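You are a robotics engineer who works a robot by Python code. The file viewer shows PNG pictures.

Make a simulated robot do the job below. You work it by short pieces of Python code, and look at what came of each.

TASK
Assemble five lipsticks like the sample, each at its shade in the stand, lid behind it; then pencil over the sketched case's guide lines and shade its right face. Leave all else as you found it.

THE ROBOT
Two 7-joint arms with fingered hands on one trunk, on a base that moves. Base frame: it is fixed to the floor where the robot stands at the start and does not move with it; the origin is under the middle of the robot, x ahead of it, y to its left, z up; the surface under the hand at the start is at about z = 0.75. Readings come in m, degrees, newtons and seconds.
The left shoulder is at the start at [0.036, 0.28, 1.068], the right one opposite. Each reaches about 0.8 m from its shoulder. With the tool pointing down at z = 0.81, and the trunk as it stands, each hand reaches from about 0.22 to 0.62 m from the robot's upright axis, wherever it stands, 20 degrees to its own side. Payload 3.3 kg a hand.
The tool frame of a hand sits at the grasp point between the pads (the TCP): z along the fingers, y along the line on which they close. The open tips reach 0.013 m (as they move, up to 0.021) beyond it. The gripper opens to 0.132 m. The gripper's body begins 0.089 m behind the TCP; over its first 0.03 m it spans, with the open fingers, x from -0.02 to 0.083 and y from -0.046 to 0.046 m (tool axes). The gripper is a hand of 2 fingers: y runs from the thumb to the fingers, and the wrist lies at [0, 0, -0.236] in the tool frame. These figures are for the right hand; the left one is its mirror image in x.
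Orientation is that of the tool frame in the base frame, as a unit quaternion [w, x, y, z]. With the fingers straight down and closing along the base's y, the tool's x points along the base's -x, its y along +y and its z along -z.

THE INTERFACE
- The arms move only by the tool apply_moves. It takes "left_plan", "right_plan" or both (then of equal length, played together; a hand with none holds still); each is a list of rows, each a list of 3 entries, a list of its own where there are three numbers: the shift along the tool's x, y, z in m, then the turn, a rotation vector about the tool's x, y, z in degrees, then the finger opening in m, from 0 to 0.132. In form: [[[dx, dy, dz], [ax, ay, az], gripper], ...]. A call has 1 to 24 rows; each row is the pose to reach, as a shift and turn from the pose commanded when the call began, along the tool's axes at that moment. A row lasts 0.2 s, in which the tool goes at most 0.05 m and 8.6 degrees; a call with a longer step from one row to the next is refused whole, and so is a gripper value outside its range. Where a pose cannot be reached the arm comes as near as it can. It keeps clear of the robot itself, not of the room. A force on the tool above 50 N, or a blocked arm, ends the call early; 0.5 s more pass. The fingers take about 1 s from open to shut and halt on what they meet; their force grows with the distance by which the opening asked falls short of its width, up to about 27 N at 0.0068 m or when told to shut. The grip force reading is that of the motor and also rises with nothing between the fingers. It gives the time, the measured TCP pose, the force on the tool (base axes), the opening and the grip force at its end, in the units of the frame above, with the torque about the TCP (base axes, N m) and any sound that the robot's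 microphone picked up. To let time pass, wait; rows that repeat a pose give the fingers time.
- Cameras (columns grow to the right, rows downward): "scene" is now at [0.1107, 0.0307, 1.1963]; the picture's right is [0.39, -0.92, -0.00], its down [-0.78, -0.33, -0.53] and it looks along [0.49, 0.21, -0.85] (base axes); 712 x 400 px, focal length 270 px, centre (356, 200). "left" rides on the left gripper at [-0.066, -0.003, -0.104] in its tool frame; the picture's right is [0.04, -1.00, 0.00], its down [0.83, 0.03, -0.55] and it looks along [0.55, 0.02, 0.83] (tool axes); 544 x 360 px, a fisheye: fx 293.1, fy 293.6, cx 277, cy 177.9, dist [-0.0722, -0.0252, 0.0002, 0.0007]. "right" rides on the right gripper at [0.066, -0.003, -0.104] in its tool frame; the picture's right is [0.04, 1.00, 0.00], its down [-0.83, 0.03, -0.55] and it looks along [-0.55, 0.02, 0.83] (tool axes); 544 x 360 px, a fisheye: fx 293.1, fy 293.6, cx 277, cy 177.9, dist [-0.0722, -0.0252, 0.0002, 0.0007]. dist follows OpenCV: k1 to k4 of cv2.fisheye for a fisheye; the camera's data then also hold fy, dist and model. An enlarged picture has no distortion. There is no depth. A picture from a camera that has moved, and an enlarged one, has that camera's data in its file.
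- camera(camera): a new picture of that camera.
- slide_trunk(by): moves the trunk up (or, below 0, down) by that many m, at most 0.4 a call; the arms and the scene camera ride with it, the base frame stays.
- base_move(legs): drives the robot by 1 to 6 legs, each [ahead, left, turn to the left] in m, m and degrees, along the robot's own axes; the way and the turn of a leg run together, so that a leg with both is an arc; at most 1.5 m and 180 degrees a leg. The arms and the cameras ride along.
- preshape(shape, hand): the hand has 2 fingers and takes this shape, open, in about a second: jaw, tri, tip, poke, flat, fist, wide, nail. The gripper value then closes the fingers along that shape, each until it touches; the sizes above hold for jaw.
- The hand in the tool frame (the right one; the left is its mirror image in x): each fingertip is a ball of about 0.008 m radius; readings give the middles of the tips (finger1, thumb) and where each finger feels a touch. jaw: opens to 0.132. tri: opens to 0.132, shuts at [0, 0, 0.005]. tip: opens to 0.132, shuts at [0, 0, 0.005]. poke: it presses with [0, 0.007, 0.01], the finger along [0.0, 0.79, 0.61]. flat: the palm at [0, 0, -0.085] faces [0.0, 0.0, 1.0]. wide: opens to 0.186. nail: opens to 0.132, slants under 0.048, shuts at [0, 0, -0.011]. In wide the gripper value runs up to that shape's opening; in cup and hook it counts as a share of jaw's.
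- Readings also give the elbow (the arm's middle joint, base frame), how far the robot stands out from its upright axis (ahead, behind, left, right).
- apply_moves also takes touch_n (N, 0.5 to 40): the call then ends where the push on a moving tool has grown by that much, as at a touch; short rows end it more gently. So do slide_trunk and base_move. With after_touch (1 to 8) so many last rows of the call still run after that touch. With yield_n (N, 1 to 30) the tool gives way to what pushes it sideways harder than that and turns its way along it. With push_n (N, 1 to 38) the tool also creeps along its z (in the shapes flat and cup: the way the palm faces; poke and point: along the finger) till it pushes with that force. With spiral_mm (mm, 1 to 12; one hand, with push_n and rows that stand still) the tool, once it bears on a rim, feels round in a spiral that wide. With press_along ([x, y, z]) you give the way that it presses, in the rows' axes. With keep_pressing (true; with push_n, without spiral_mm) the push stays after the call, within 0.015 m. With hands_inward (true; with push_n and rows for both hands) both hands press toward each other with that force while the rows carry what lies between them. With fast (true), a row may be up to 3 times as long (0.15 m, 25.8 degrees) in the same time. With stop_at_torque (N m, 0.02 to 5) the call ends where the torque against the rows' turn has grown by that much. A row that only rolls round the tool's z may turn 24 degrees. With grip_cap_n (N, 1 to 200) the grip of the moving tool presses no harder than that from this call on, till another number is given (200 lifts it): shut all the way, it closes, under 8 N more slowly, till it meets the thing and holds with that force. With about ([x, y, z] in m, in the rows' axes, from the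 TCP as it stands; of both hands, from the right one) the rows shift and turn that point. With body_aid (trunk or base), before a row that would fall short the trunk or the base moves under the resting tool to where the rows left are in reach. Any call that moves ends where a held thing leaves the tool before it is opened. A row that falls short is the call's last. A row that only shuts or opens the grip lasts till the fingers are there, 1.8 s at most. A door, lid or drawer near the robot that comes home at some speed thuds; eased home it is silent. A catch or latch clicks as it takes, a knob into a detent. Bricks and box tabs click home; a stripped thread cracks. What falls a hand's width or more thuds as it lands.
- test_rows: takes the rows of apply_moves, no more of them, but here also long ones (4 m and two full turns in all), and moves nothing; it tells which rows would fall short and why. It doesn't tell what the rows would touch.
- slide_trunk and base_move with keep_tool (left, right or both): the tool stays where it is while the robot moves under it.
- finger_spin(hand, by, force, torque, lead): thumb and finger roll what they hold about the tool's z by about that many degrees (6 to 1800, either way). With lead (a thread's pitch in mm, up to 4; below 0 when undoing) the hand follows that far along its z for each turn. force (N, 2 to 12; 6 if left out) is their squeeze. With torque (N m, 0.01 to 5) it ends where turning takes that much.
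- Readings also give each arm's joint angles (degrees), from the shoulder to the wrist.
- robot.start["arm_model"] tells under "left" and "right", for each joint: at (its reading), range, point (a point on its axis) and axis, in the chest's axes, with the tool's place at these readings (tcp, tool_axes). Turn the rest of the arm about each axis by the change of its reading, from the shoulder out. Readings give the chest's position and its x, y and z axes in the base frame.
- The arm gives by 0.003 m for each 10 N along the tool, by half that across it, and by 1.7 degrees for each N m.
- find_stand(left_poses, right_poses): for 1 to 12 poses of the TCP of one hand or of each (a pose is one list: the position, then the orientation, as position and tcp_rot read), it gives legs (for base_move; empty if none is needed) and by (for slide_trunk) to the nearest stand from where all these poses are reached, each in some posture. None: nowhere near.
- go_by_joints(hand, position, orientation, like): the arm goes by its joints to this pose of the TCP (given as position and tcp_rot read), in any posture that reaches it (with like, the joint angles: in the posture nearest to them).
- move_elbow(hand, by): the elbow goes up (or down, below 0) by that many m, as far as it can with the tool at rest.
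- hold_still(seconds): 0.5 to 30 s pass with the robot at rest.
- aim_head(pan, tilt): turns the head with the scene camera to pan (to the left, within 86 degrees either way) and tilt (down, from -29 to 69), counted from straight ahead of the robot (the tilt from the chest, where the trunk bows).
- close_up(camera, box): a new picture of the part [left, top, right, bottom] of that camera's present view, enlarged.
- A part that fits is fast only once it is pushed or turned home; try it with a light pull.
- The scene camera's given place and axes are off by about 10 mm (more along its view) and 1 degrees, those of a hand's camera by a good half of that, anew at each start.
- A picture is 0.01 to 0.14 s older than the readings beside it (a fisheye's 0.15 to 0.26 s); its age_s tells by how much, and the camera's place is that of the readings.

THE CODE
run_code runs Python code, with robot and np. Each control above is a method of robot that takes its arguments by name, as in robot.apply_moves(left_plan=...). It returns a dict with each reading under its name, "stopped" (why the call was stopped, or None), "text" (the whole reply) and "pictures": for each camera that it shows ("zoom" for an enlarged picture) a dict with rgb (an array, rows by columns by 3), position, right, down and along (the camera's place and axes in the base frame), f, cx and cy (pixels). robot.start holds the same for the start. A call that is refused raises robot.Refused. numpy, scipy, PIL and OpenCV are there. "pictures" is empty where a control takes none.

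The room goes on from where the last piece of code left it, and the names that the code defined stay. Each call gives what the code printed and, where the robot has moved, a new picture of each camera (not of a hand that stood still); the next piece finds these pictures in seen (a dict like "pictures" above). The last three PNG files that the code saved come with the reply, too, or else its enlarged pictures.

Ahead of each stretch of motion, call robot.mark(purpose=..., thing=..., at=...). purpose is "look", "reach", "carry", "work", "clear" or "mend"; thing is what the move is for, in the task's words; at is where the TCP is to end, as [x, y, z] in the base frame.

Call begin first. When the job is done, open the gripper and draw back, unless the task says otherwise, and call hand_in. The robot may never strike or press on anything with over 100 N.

Request:
begin()

```text
The code runs in /workdir/runs/start0.
time: 0.0
left_position: [0.4459, 0.2525, 0.9621]
left_tcp_rot: [0.0, 0.0, 1.0, 0.0]
left_contact_force: [1.0, -0.1, -0.1]
left_ft_torque: [-0.03, 0.04, -0.02]
left_gripper_width: 0.132
left_gripper_force: 0.1
left_shape: jaw
left_fingertips: [[-0.0004, 0.0743, 0.0056], [-0.0007, -0.0753, 0.0054]]
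left_joint angles: [137.7, 18.8, -122.4, 79.2, -83.8, 42.4, -129.2]
left_elbow: [0.2533, 0.3555, 1.2526]
right_position: [0.3951, -0.1046, 0.9567]
right_tcp_rot: [-0.001, 0.0, 1.0, -0.002]
right_contact_force: [0.1, -0.5, -0.5]
right_ft_torque: [0.0, 0.01, 0.02]
right_gripper_width: 0.1319
right_gripper_force: 0.1
right_shape: jaw
right_fingertips: [[-0.0003, 0.0746, 0.0048], [-0.0002, -0.0739, 0.0053]]
right_joint angles: [134.0, 4.9, -104.9, 84.5, -83.7, 40.1, 76.6]
right_elbow: [0.2623, -0.2754, 1.2446]
trunk travel left (down, up): [-0.35, 0.411]
robot x, y, heading: [-0.0046, 0.0003, 0.2]
stands out: [0.538, 0.28, 0.428, 0.341]
chest position: [0.0221, 0.0023, 1.0688]
chest axes: [[0.9967, -0.0001, -0.0807], [0.0, 1.0, -0.0006], [0.0807, 0.0006, 0.9967]]
head pan, tilt: [22.7, 57.5]
at 0 s; pictures: scene, right, left
```

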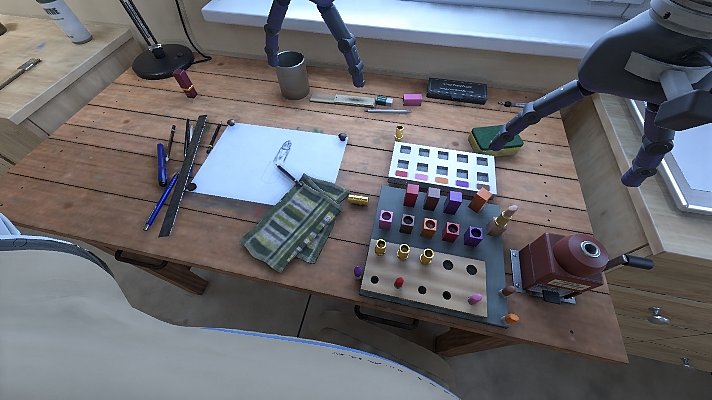

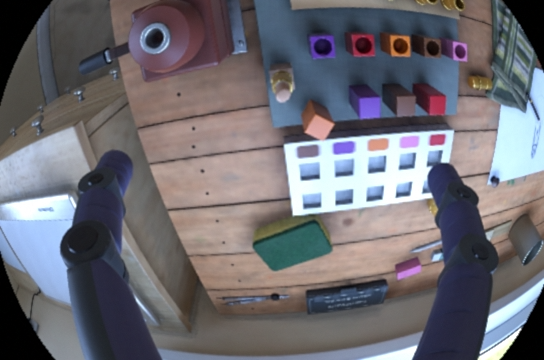

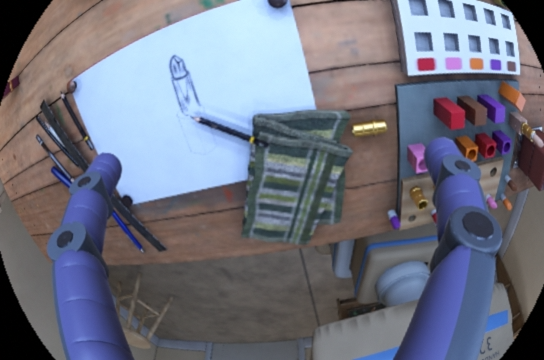

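```python
import numpy as np, cv2
from PIL import Image
print(robot.start.keys())
for k,v in robot.start['pictures'].items():
    print(k,{a:(b if a!='rgb' else b.shape) for a,b in v.items()})
print(robot.start['arm_model'])
Z={}
Z['a']=robot.close_up(camera='scene',box=[340,110,560,340])['pictures']
print(Z['a'].keys())
for k,v in Z['a'].items():
    print(k,{a:(b if a!='rgb' else b.shape) for a,b in v.items()})
Z['b']=robot.close_up(camera='scene',box=[180,110,380,280])['pictures']
Z['c']=robot.close_up(camera='scene',box=[130,30,540,150])['pictures']
```

```text
dict_keys(['stopped', 'text', 'time', 'left_position', 'left_tcp_rot', 'left_contact_force', 'left_ft_torque', 'left_gripper_width', 'left_gripper_force', 'left_shape', 'left_fingertips', 'left_joint angles', 'left_elbow', 'right_position', 'right_tcp_rot', 'right_contact_force', 'right_ft_torque', 'right_gripper_width', 'right_gripper_force', 'right_shape', 'right_fingertips', 'right_joint angles', 'right_elbow', 'trunk travel left (down, up)', 'robot x, y, heading', 'stands out', 'chest position', 'chest axes', 'head pan, tilt', 'pictures', 'arm_model'])
scene {'position': array([0.1107, 0.0307, 1.1963]), 'right': array([ 0.3855, -0.9227, -0.0011]), 'down': array([-0.7809, -0.3256, -0.5331]), 'along': array([ 0.4916,  0.2063, -0.846 ]), 'f': 269.8, 'cx': 356.0, 'cy': 200.0, 'age_s': 0.042, 'rgb': (400, 712, 3)}
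right {'position': array([ 0.3292, -0.1064,  1.0617]), 'right': array([-0.041 ,  0.9992, -0.0025]), 'down': array([0.8332, 0.0356, 0.5518]), 'along': array([ 0.5514,  0.0206, -0.834 ]), 'f': 293.1, 'cx': 277.0, 'cy': 177.9, 'fy': 293.6, 'dist': array([-0.0722, -0.0252,  0.0002,  0.0007]), 'model': 'fisheye', 'age_s': 0.199, 'rgb': (360, 544, 3)}
left {'position': array([0.5125, 0.2503, 1.0673]), 'right': array([-0.0407, -0.9992,  0.0019]), 'down': array([-0.8316,  0.035 ,  0.5542]), 'along': array([-0.5538,  0.021 , -0.8324]), 'f': 293.1, 'cx': 277.0, 'cy': 177.9, 'fy': 293.6, 'dist': array([-0.0722, -0.0252,  0.0002,  0.0007]), 'model': 'fisheye', 'age_s': 0.162, 'rgb': (360, 544, 3)}
{'left': {'at': [137.67, 18.83, -122.42, 79.21, -83.76, 42.35, -129.17], 'range': [[-66.0, 170.0], [-23.0, 147.0], [-147.0, 147.0], [2.0, 144.0], [-84.0, 84.0], [-115.0, 115.0], [-172.0, 172.0]], 'point': [[0.0153, 0.2135, 0.0008], [0.0153, 0.2795, 0.0009], [0.0707, 0.3077, 0.0622], [0.2165, 0.3508, 0.201], [0.3675, 0.2206, 0.2168], [0.4087, 0.2508, 0.1678], [0.4133, 0.2508, 0.113]], 'axis': [[0.0001, -1.0, -0.0006], [-0.7421, -0.0005, 0.6702], [-0.6343, -0.3224, -0.7026], [0.5104, 0.5079, -0.6939], [-0.5144, -0.4663, -0.7197], [-0.6296, 0.7752, -0.0522], [-0.0837, -0.0009, 0.9965]], 'slides': [False, False, False, False, False, False, False], 'tcp': [0.4285, 0.251, -0.0678], 'tool_axes': [[-0.9965, -0.0001, -0.0837], [-0.0002, 1.0, 0.0009], [0.0837, 0.0009, -0.9965]]}, 'right': {'at': [133.99, 4.87, -104.85, 84.47, -83.74, 40.08, 76.56], 'range': [[-66.0, 170.0], [-23.0, 147.0], [-147.0, 147.0], [2.0, 144.0], [-84.0, 84.0], [-115.0, 115.0], [-172.0, 172.0]], 'point': [[0.0153, -0.2148, 0.0006], [0.0154, -0.2809, 0.0005], [0.0777, -0.2883, 0.0612], [0.23, -0.2785, 0.1994], [0.3099, -0.0953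, 0.2078], [0.3586, -0.1059, 0.1575], [0.3632, -0.1059, 0.1027]], 'axis': [[0.0001, -1.0, -0.0006], [0.6976, 0.0005, -0.7165], [0.7139, -0.0853, 0.6951], [-0.6587, 0.255, 0.7079], [0.6876, -0.1778, 0.704], [0.2317, 0.9726, 0.0193], [0.0838, -0.0002, -0.9965]], 'slides': [False, False, False, False, False, False, False], 'tcp': [0.3784, -0.1059, -0.078], 'tool_axes': [[-0.9965, 0.0001, -0.0838], [0.0001, 1.0, -0.0002], [0.0838, -0.0002, -0.9965]]}}
dict_keys(['zoom'])
zoom {'position': array([0.1107, 0.0307, 1.1963]), 'right': array([ 0.3855, -0.9227, -0.0011]), 'down': array([-0.7809, -0.3256, -0.5331]), 'along': array([ 0.4916,  0.2063, -0.846 ]), 'f': 469.2, 'cx': 192.5, 'cy': 156.5, 'age_s': 0.042, 'rgb': (400, 712, 3)}
at 0 s; pictures: 002_zoom.png, 003_zoom.png, 004_zoom.png
```

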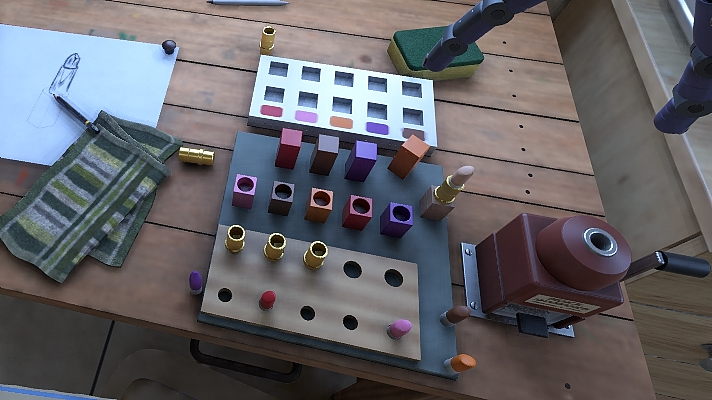

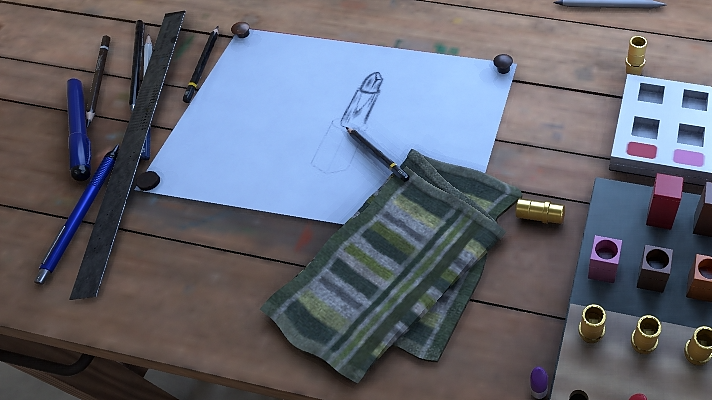

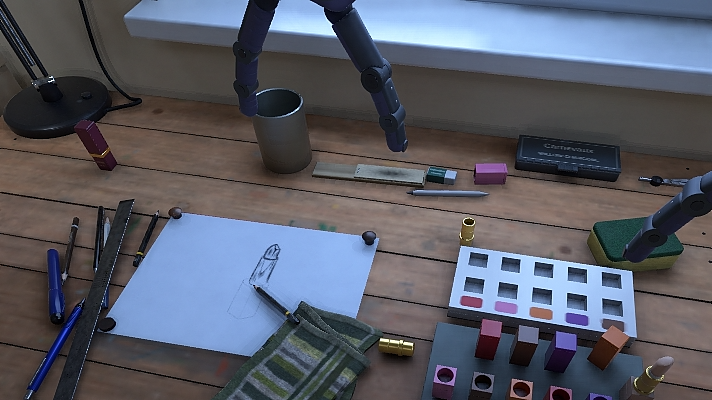

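```python
def zoom(cam,box):
    return robot.close_up(camera=cam,box=list(box))['pictures']['zoom']
Z['d']=zoom('scene',[440,180,560,250])
Z['e']=zoom('scene',[345,230,465,305])
Z['f']=zoom('scene',[430,270,550,337])
```

```text
at 0 s; pictures: 005_zoom.png, 006_zoom.png, 007_zoom.png
```

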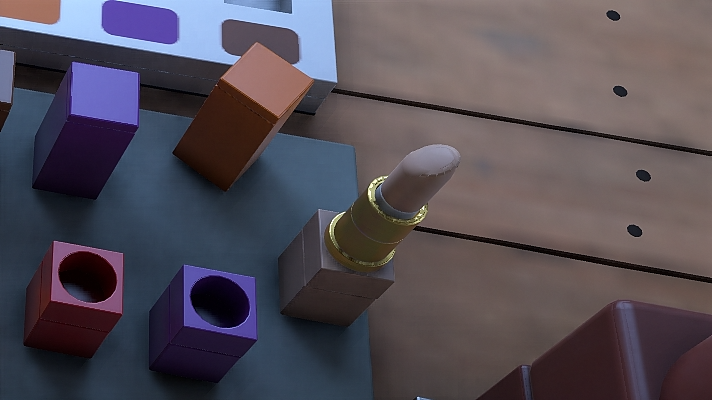

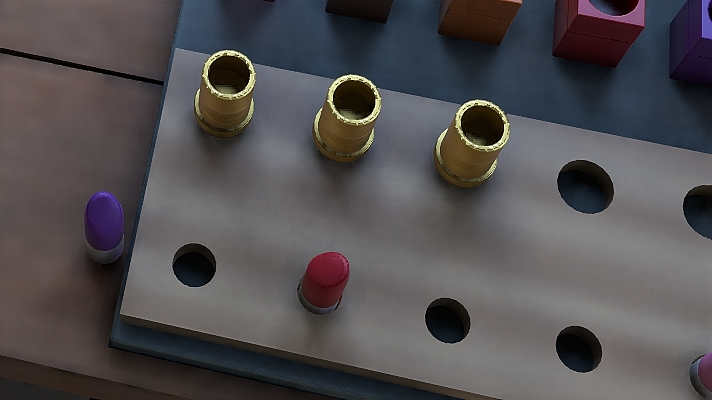

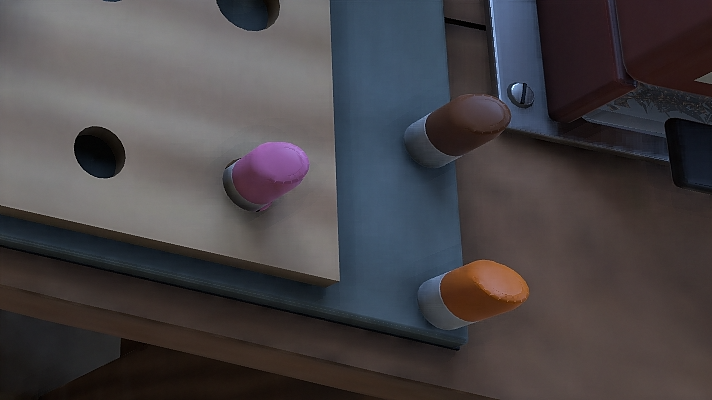

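```python
Z['g']=zoom('left',[130,40,290,170])
Z['h']=zoom('right',[250,0,480,150])
Z['i']=zoom('right',[270,110,480,230])
```

```text
at 0 s; pictures: 008_zoom.png, 009_zoom.png, 010_zoom.png
```

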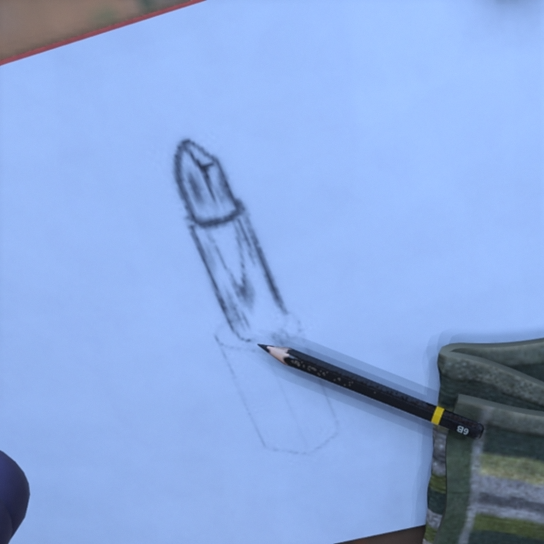

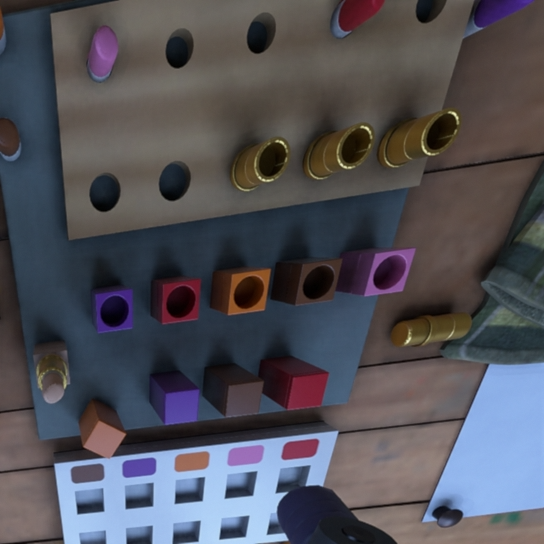

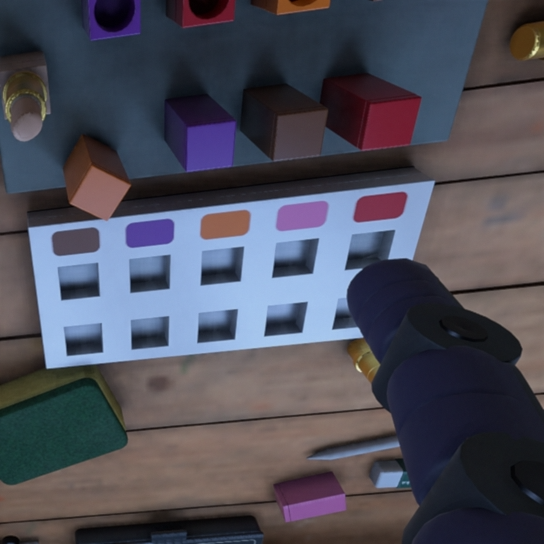

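```python
import time, os, pickle
print(os.getcwd(), os.listdir('.'))
from scipy.spatial.transform import Rotation as Rot
from scipy.optimize import least_squares
for k in 'ghi':
    print({a:(b if a!='rgb' else b.shape) for a,b in Z[k].items()})
for k in 'def':
    print({a:(b if a!='rgb' else b.shape) for a,b in Z[k].items()})
t=time.time()
r=robot.close_up(camera='scene',box=[380,130,500,198]); print(time.time()-t); print(r['text']); print(r.keys())
r=robot.close_up(camera='scene',box=[370,80,450,125])
r=robot.close_up(camera='scene',box=[320,175,400,220])
```

```text
/workdir/runs/start0 ['now.json', '.link', '.new', '.mark', '.shown', 'printed.txt', 'pics']
{'position': array([0.5125, 0.2503, 1.0673]), 'right': array([-0.0407, -0.9992,  0.0019]), 'down': array([-0.8316,  0.035 ,  0.5542]), 'along': array([-0.5538,  0.021 , -0.8324]), 'f': 791.3, 'cx': 504.9, 'cy': 518.9, 'age_s': 0.162, 'rgb': (544, 544, 3)}
{'position': array([ 0.3292, -0.1064,  1.0617]), 'right': array([-0.041 ,  0.9992, -0.0025]), 'down': array([0.8332, 0.0356, 0.5518]), 'along': array([ 0.5514,  0.0206, -0.834 ]), 'f': 402.7, 'cx': 44.2, 'cy': 509.6, 'age_s': 0.199, 'rgb': (544, 544, 3)}
{'position': array([ 0.3292, -0.1064,  1.0617]), 'right': array([-0.041 ,  0.9992, -0.0025]), 'down': array([0.8332, 0.0356, 0.5518]), 'along': array([ 0.5514,  0.0206, -0.834 ]), 'f': 576.5, 'cx': 13.9, 'cy': 293.4, 'age_s': 0.199, 'rgb': (544, 544, 3)}
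{'position': array([0.1107, 0.0307, 1.1963]), 'right': array([ 0.3855, -0.9227, -0.0011]), 'down': array([-0.7809, -0.3256, -0.5331]), 'along': array([ 0.4916,  0.2063, -0.846 ]), 'f': 1541.6, 'cx': -466.9, 'cy': 114.3, 'age_s': 0.042, 'rgb': (400, 712, 3)}
{'position': array([0.1107, 0.0307, 1.1963]), 'right': array([ 0.3855, -0.9227, -0.0011]), 'down': array([-0.7809, -0.3256, -0.5331]), 'along': array([ 0.4916,  0.2063, -0.846 ]), 'f': 1438.9, 'cx': 94.7, 'cy': -160.0, 'age_s': 0.042, 'rgb': (400, 712, 3)}
{'position': array([0.1107, 0.0307, 1.1963]), 'right': array([ 0.3855, -0.9227, -0.0011]), 'down': array([-0.7809, -0.3256, -0.5331]), 'along': array([ 0.4916,  0.2063, -0.846 ]), 'f': 1600.7, 'cx': -439.1, 'cy': -414.1, 'age_s': 0.042, 'rgb': (400, 712, 3)}
1.5712907314300537
5.88 times; it has an f, cx and cy of its own
dict_keys(['stopped', 'text', '5.88 times; it has an f, cx and cy of its own', 'pictures'])
at 0 s; pictures: 011_zoom.png, 012_zoom.png, 013_zoom.png
```

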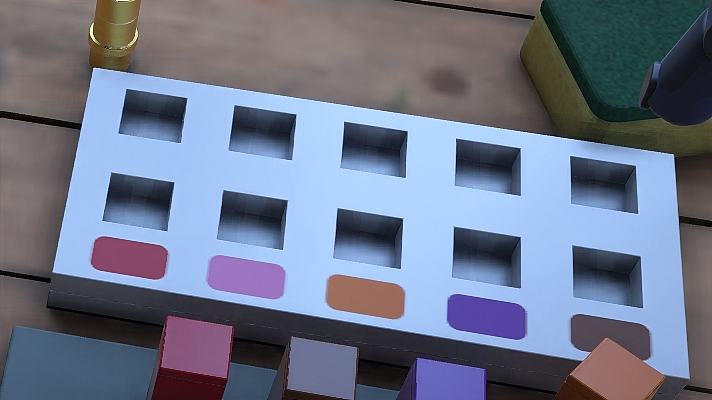

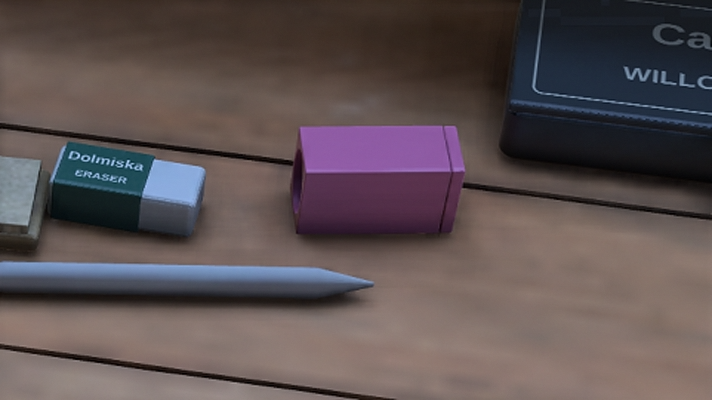

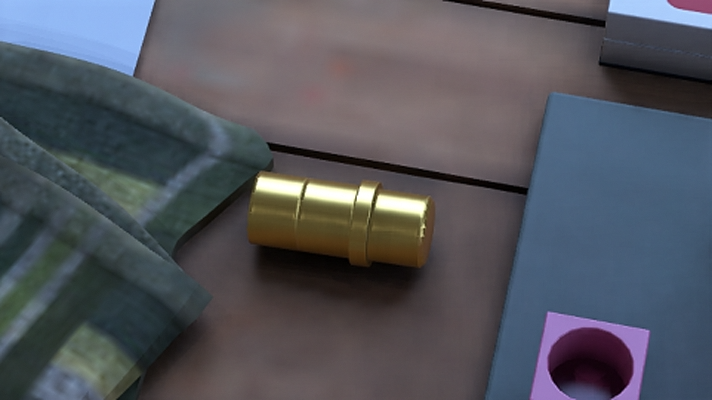

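```python
lib = r'''
import numpy as np, cv2, pickle, time
from PIL import Image, ImageDraw
from scipy.spatial.transform import Rotation as Rot
from scipy.optimize import least_squares
A=np.array
def nrm(v):
    v=np.asarray(v,float); return v/np.linalg.norm(v)
def camR(p):
    M=np.stack([p['right'],p['down'],p['along']],1).astype(float)
    u,s,vt=np.linalg.svd(M); return u@vt
def pix2cam(p,uv):
    uv=np.atleast_2d(np.asarray(uv,float))
    x=(uv[:,0]-p['cx'])/p['f']; y=(uv[:,1]-p['cy'])/p.get('fy',p['f'])
    if p.get('model')=='fisheye':
        rd=np.hypot(x,y); th=rd.copy(); k=p['dist']
        for i in range(20):
            f=th*(1+k[0]*th**2+k[1]*th**4+k[2]*th**6+k[3]*th**8)-rd
            df=1+3*k[0]*th**2+5*k[1]*th**4+7*k[2]*th**6+9*k[3]*th**8
            th=th-f/df
        s=np.sin(th)/np.maximum(rd,1e-12)
        return np.stack([x*s,y*s,np.cos(th)],1)
    d=np.stack([x,y,np.ones_like(x)],1)
    return d/np.linalg.norm(d,axis=1,keepdims=True)
def cam2pix(p,c):
    c=np.atleast_2d(c)
    if p.get('model')=='fisheye':
        r=np.hypot(c[:,0],c[:,1]); th=np.arctan2(r,c[:,2]); k=p['dist']
        rd=th*(1+k[0]*th**2+k[1]*th**4+k[2]*th**6+k[3]*th**8)
        s=rd/np.maximum(r,1e-12); x=c[:,0]*s; y=c[:,1]*s
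    else:
        x=c[:,0]/c[:,2]; y=c[:,1]/c[:,2]
    return np.stack([x*p['f']+p['cx'],y*p.get('fy',p['f'])+p['cy']],1)
CAL={'scene':np.zeros(6),'right':np.zeros(6),'left':np.zeros(6)}
def pose(p,cal=None):
    # corrected camera pose; offsets are given in the camera's own axes
    if 'fix' in p and cal is None: return p['fix']
    c=(cal or CAL)[p['cam']]
    R=camR(p)
    return np.asarray(p['position'],float)+R@c[:3], R@Rot.from_rotvec(c[3:]).as_matrix()
def ray(p,uv,cal=None):
    o,R=pose(p,cal); return o,pix2cam(p,uv)@R.T
def proj(p,P,cal=None):
    o,R=pose(p,cal); return cam2pix(p,(np.atleast_2d(P)-o)@R)
def onz(p,uv,z,cal=None):
    o,d=ray(p,uv,cal); t=(z-o[2])/d[:,2]; r=o+d*t[:,None]
    return r[0] if np.ndim(uv)==1 else r
def onplane(p,uv,P0,n):
    o,d=ray(p,uv); t=((A(P0)-o)@A(n))/(d@A(n)); r=o+d*t[:,None]
    return r[0] if np.ndim(uv)==1 else r
def tri(obs,cal=None):
    M=np.zeros((3,3)); b=np.zeros(3); rs=[]
    for p,uv in obs:
        o,d=ray(p,uv,cal); d=d[0]; Q=np.eye(3)-np.outer(d,d); M+=Q; b+=Q@o; rs.append((o,Q))
    X=np.linalg.solve(M,b)
    return X,[round(float(np.linalg.norm(Q@(X-o)))*1000,2) for o,Q in rs]
def ortho(p,x0,x1,y0,y1,z,res=0.0002,cal=None):
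    # top view: up = +x, left = +y
    xs=np.arange(x1,x0,-res); ys=np.arange(y1,y0,-res)
    X,Y=np.meshgrid(xs,ys,indexing='ij')
    uv=proj(p,np.stack([X.ravel(),Y.ravel(),np.full(X.size,z)],1),cal).astype(np.float32)-0.5
    return cv2.remap(p['rgb'],uv[:,0].reshape(X.shape),uv[:,1].reshape(X.shape),cv2.INTER_CUBIC)
def gam(im,g=0.7):
    return (255*(im/255.0)**g).astype(np.uint8)
def save(im,name):
    Image.fromarray(np.ascontiguousarray(im)).save(name)
def crop(p,box,s=3,step=20,g=0.75,marks=None,lines=None):
    im=p['rgb'] if isinstance(p,dict) else p
    l,t,r,b=[int(v) for v in box]; l=max(l,0); t=max(t,0); r=min(r,im.shape[1]); b=min(b,im.shape[0])
    c=cv2.resize(gam(im[t:b,l:r],g),None,fx=s,fy=s,interpolation=cv2.INTER_CUBIC)
    if step:
        for u in range((l//step+1)*step,r,step):
            x=int((u-l)*s); cv2.line(c,(x,0),(x,8),(255,255,0),1); cv2.putText(c,str(u),(x-10,20),0,0.35,(255,255,0),1)
        for v in range((t//step+1)*step,b,step):
            y=int((v-t)*s); cv2.line(c,(0,y),(8,y),(255,255,0),1); cv2.putText(c,str(v),(10,y+4),0,0.35,(255,255,0),1)
    def q(m): return (int(round(((m[0]-l)*s-0.5)*16)),int(round(((m[1]-t)*s-0.5)*16)))
    if marks is not None:
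        for m in marks: cv2.circle(c,q(m),32,(0,255,0),1,cv2.LINE_AA,4)
    if lines is not None:
        for L in lines:
            for a,bb in zip(L[:-1],L[1:]):
                if np.abs(a).max()<1e4 and np.abs(bb).max()<1e4: cv2.line(c,q(a),q(bb),(0,255,0),1,cv2.LINE_AA,4)
    return c
'''
open('lib.py','w').write(lib); exec(lib)
np.set_printoptions(precision=4,suppress=True,linewidth=160)
def zoom(cam,box):
    p=robot.close_up(camera=cam,box=[float(b) for b in box])['pictures']['zoom']; p['cam']=cam; return p
for k,c in zip('defghi',['scene']*3+['left','right','right']): Z[k]['cam']=c
S0={k:dict(v,cam=k) for k,v in robot.start['pictures'].items()}
Z['s_stand']=zoom('scene',[381,130,499,196])
Z['r_stand']=zoom('right',[280,125,460,220])
Z['l_stand']=zoom('left',[390,0,525,90])
for k in ['s_stand','r_stand','l_stand']:
    print({a:(b if a!='rgb' else b.shape) for a,b in Z[k].items()})
    save(crop(Z[k],[0,0,712,544],s=2,step=50),k+'.png')
```

```text
{'position': array([0.1107, 0.0307, 1.1963]), 'right': array([ 0.3855, -0.9227, -0.0011]), 'down': array([-0.7809, -0.3256, -0.5331]), 'along': array([ 0.4916,  0.2063, -0.846 ]), 'f': 1627.9, 'cx': -150.8, 'cy': 423.3, 'age_s': 0.042, 'rgb': (400, 712, 3), 'cam': 'scene'}
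{'position': array([ 0.3292, -0.1064,  1.0617]), 'right': array([-0.041 ,  0.9992, -0.0025]), 'down': array([0.8332, 0.0356, 0.5518]), 'along': array([ 0.5514,  0.0206, -0.834 ]), 'f': 716.3, 'cx': -7.7, 'cy': 288.5, 'age_s': 0.199, 'rgb': (544, 544, 3), 'cam': 'right'}
{'position': array([0.5125, 0.2503, 1.0673]), 'right': array([-0.0407, -0.9992,  0.0019]), 'down': array([-0.8316,  0.035 ,  0.5542]), 'along': array([-0.5538,  0.021 , -0.8324]), 'f': 300.3, 'cx': -100.2, 'cy': 643.9, 'age_s': 0.162, 'rgb': (544, 544, 3), 'cam': 'left'}
at 0 s; pictures: s_stand.png, r_stand.png, l_stand.png
```

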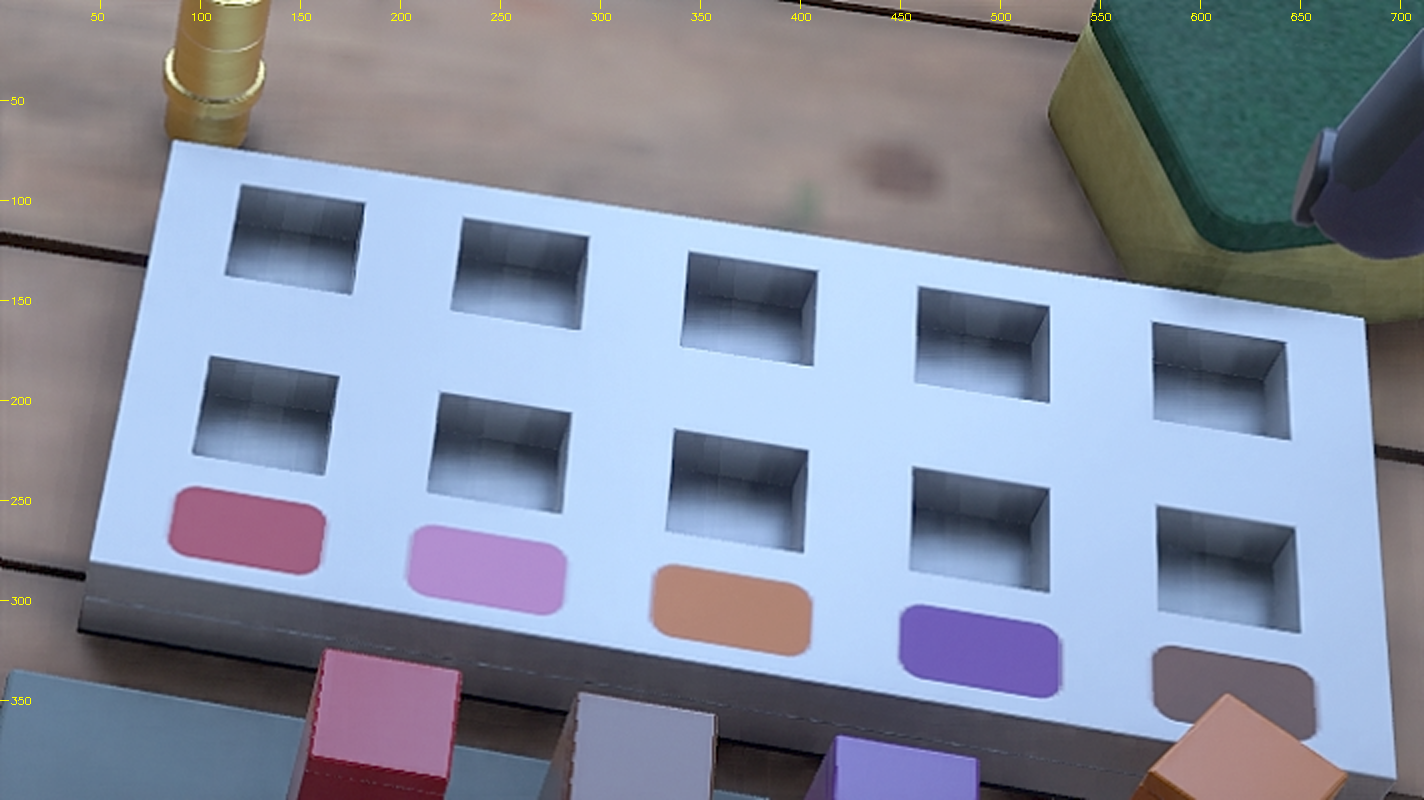

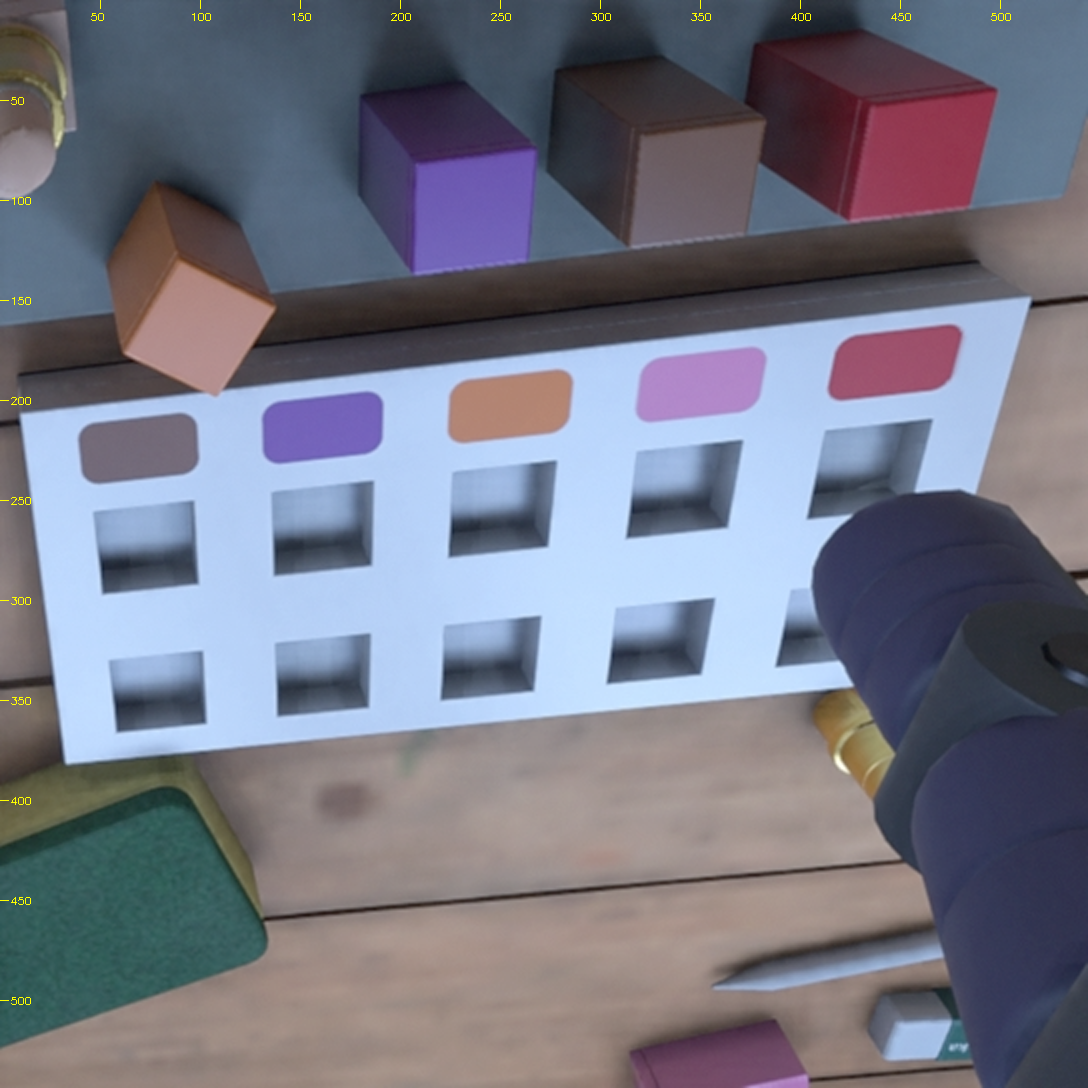

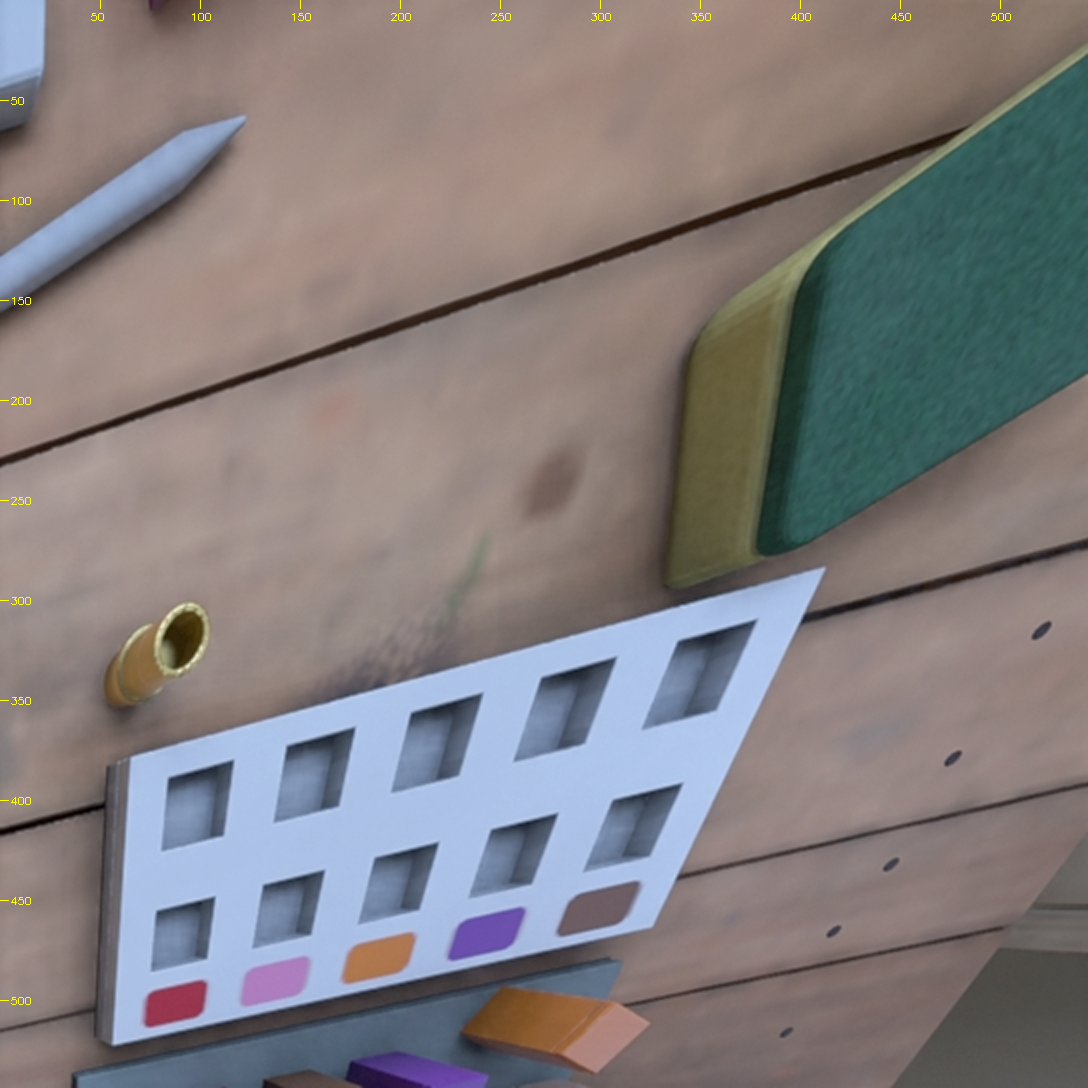

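```python
s,r,l=Z['s_stand'],Z['r_stand'],Z['l_stand']
h=lambda x,y:(x/2,y/2)
pts={'BL':[(s,h(174,141)),(l,h(131,758))],
'BR':[(s,h(1365,319)),(l,h(825,567)),(r,h(65,764))],
'FR':[(s,h(1396,778)),(l,h(653,928)),(r,h(20,413))],
'FL':[(s,h(91,561)),(l,h(114,1046)),(r,h(1031,297))],
'FLb':[(s,h(79,631)),(l,h(96,1037)),(r,h(978,261))],
'h3FL':[(s,h(666,530)),(l,h(359,924)),(r,h(557,461))],
'h3FR':[(s,h(803,552)),(l,h(419,910)),(r,h(453,472))],
'h3BR':[(s,h(808,450)),(l,h(438,843)),(r,h(449,557))],
'h3BL':[(s,h(675,429)),(l,h(377,858)),(r,h(549,547))],
'redlidBL':[(s,h(326,649)),(r,h(971,206))],
'redlidBR':[(s,h(461,671)),(r,h(848,220))],
'orlid':[(s,h(1228,694)),(r,h(217,396)),(l,h(650,1023))],
}
for k,o in pts.items():
    print(k,*tri(o))
    if len(o)==3: print('    sl',*tri(o[:2]),' lr',*tri(o[1:]),' sr',*tri([o[0],o[2]]))
```

```text
BL [0.5496 0.1166 0.7503] [1.21, 1.21]
BR [ 0.579  -0.084   0.7714] [10.48, 8.37, 8.52]
    sl [ 0.585  -0.0955  0.7613] [6.06, 6.06]  lr [ 0.5802 -0.0778  0.7786] [5.37, 5.37]  sr [ 0.552  -0.0809  0.7938] [6.97, 6.97]
FR [ 0.4772 -0.1012  0.7735] [7.6, 8.4, 8.2]
    sl [ 0.4808 -0.1109  0.7664] [4.88, 4.88]  lr [ 0.4792 -0.0959  0.7793] [6.56, 6.56]  sr [ 0.4633 -0.0975  0.7875] [5.68, 5.68]
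FL [0.4386 0.106  0.7743] [11.19, 6.95, 11.36]
    sl [0.4424 0.0988 0.7587] [0.5, 0.5]  lr [0.4416 0.1126 0.7805] [6.12, 6.12]  sr [0.4233 0.0965 0.7957] [7.59, 7.59]
FLb [0.4386 0.1062 0.7545] [11.26, 7.03, 11.41]
    sl [0.4426 0.099  0.7382] [0.64, 0.64]  lr [0.4415 0.1127 0.7608] [6.28, 6.28]  sr [0.4232 0.0967 0.7773] [7.59, 7.59]
h3FL [0.4827 0.0188 0.7738] [10.37, 8.06, 10.43]
    sl [0.4878 0.0087 0.7605] [3.05, 3.05]  lr [0.4854 0.0252 0.7802] [6.44, 6.44]  sr [0.4642 0.0153 0.7943] [7.11, 7.11]
h3FR [ 0.4869 -0.0034  0.7734] [9.98, 7.99, 10.03]
    sl [ 0.4919 -0.0138  0.7611] [3.37, 3.37]  lr [0.4894 0.0029 0.7796] [6.33, 6.33]  sr [ 0.4684 -0.0055  0.7936] [6.88, 6.88]
h3BR [0.5095 0.0008 0.7731] [10.53, 7.88, 10.05]
    sl [ 0.5152 -0.0099  0.7601] [3.54, 3.54]  lr [0.5118 0.0072 0.7797] [5.97, 5.97]  sr [ 0.4886 -0.002   0.7946] [7.08, 7.08]
h3BL [0.5052 0.0228 0.7739] [10.96, 8.23, 10.52]
    sl [0.5112 0.0123 0.7597] [3.47, 3.47]  lr [0.5076 0.0292 0.7808] [6.28, 6.28]  sr [0.4843 0.0186 0.7954] [7.32, 7.32]
redlidBL [0.3972 0.0561 0.8261] [6.87, 6.87]
redlidBR [0.4011 0.0374 0.8252] [6.52, 6.52]
orlid [ 0.4486 -0.0658  0.8182] [8.96, 7.41, 10.53]
    sl [ 0.4403 -0.0631  0.822 ] [5.99, 5.99]  lr [ 0.4517 -0.0621  0.8246] [7.12, 7.12]  sr [ 0.4511 -0.0741  0.8118] [7.83, 7.83]
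at 0 s; pictures: none, as the robot has not moved
```

```python
st=robot.start
def quatR(q): return Rot.from_quat([q[1],q[2],q[3],q[0]]).as_matrix()
def tipsW(r,hand):
    R=quatR(r[hand+'_tcp_rot']); return A(r[hand+'_position'])+A(r[hand+'_fingertips'])@R.T
print(st['right_position'],st['right_tcp_rot'],st['left_position'],st['left_tcp_rot'])
def ballcirc(p,C,rad=0.008,cal=None):
    o,_=pose(p,cal); d=nrm(C-o); a=nrm(np.cross(d,[0.3,0.2,1])); b=np.cross(d,a)
    t=np.linspace(0,2*np.pi,40)
    return proj(p,C+rad*(np.outer(np.cos(t),a)+np.outer(np.sin(t),b)),cal)
FT={}
ims=[]
for cam,hand in [('scene','left'),('scene','right'),('left','left'),('right','right')]:
    for i,C in enumerate(tipsW(st,hand)):
        uv=proj(S0[cam],C)[0]
        if cam=='scene': box=[uv[0]-40,uv[1]-33,uv[0]+40,uv[1]+33]
        else: box=[uv[0]-45,uv[1]-35,uv[0]+45,uv[1]+55]
        p=zoom(cam,box); FT[cam,hand,i]=(p,C)
        print(cam,hand,i,C,uv,proj(p,C),p['f'])
        im=crop(p,[156,0,556,400] if cam=='scene' else [0,0,544,544],s=1,step=50,g=0.6,lines=[ballcirc(p,C)])
        ims.append(im)
save(np.vstack([np.hstack(ims[:2]),np.hstack(ims[2:4])]),'a.png')
save(np.vstack([np.hstack(ims[4:6]),np.hstack(ims[6:8])]),'b.png')
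```

```text
[0.3951, -0.1046, 0.9567] [-0.001, 0.0, 1.0, -0.002] [0.4459, 0.2525, 0.9621] [0.0, 0.0, 1.0, 0.0]
scene left 0 [0.4463 0.3268 0.9565] [265.6808  54.9385] [[355.9282 200.2669]] 1635.1
scene left 1 [0.4466 0.1772 0.9567] [352.3114  76.4655] [[356.0454 199.8296]] 1635.1
scene right 0 [ 0.3954 -0.03    0.9516] [489.9383 141.8494] [[356.2216 200.283 ]] 1635.1
scene right 1 [ 0.3953 -0.1785  0.9517] [625.2161 178.9409] [[356.0615 200.2729]] 1635.1
left left 0 [0.4463 0.3268 0.9565] [129.0919 170.535 ] [[311.625  225.0702]] 1179.6
left left 1 [0.4466 0.1772 0.9567] [430.3678 159.4968] [[228.9099 233.8807]] 1132.1
right right 0 [ 0.3954 -0.03    0.9516] [425.3453 172.102 ] [[231.3252 223.8079]] 1175.8
right right 1 [ 0.3953 -0.1785  0.9517] [124.898  161.1326] [[313.8996 232.7032]] 1145.1
at 0 s; pictures: a.png, b.png
```

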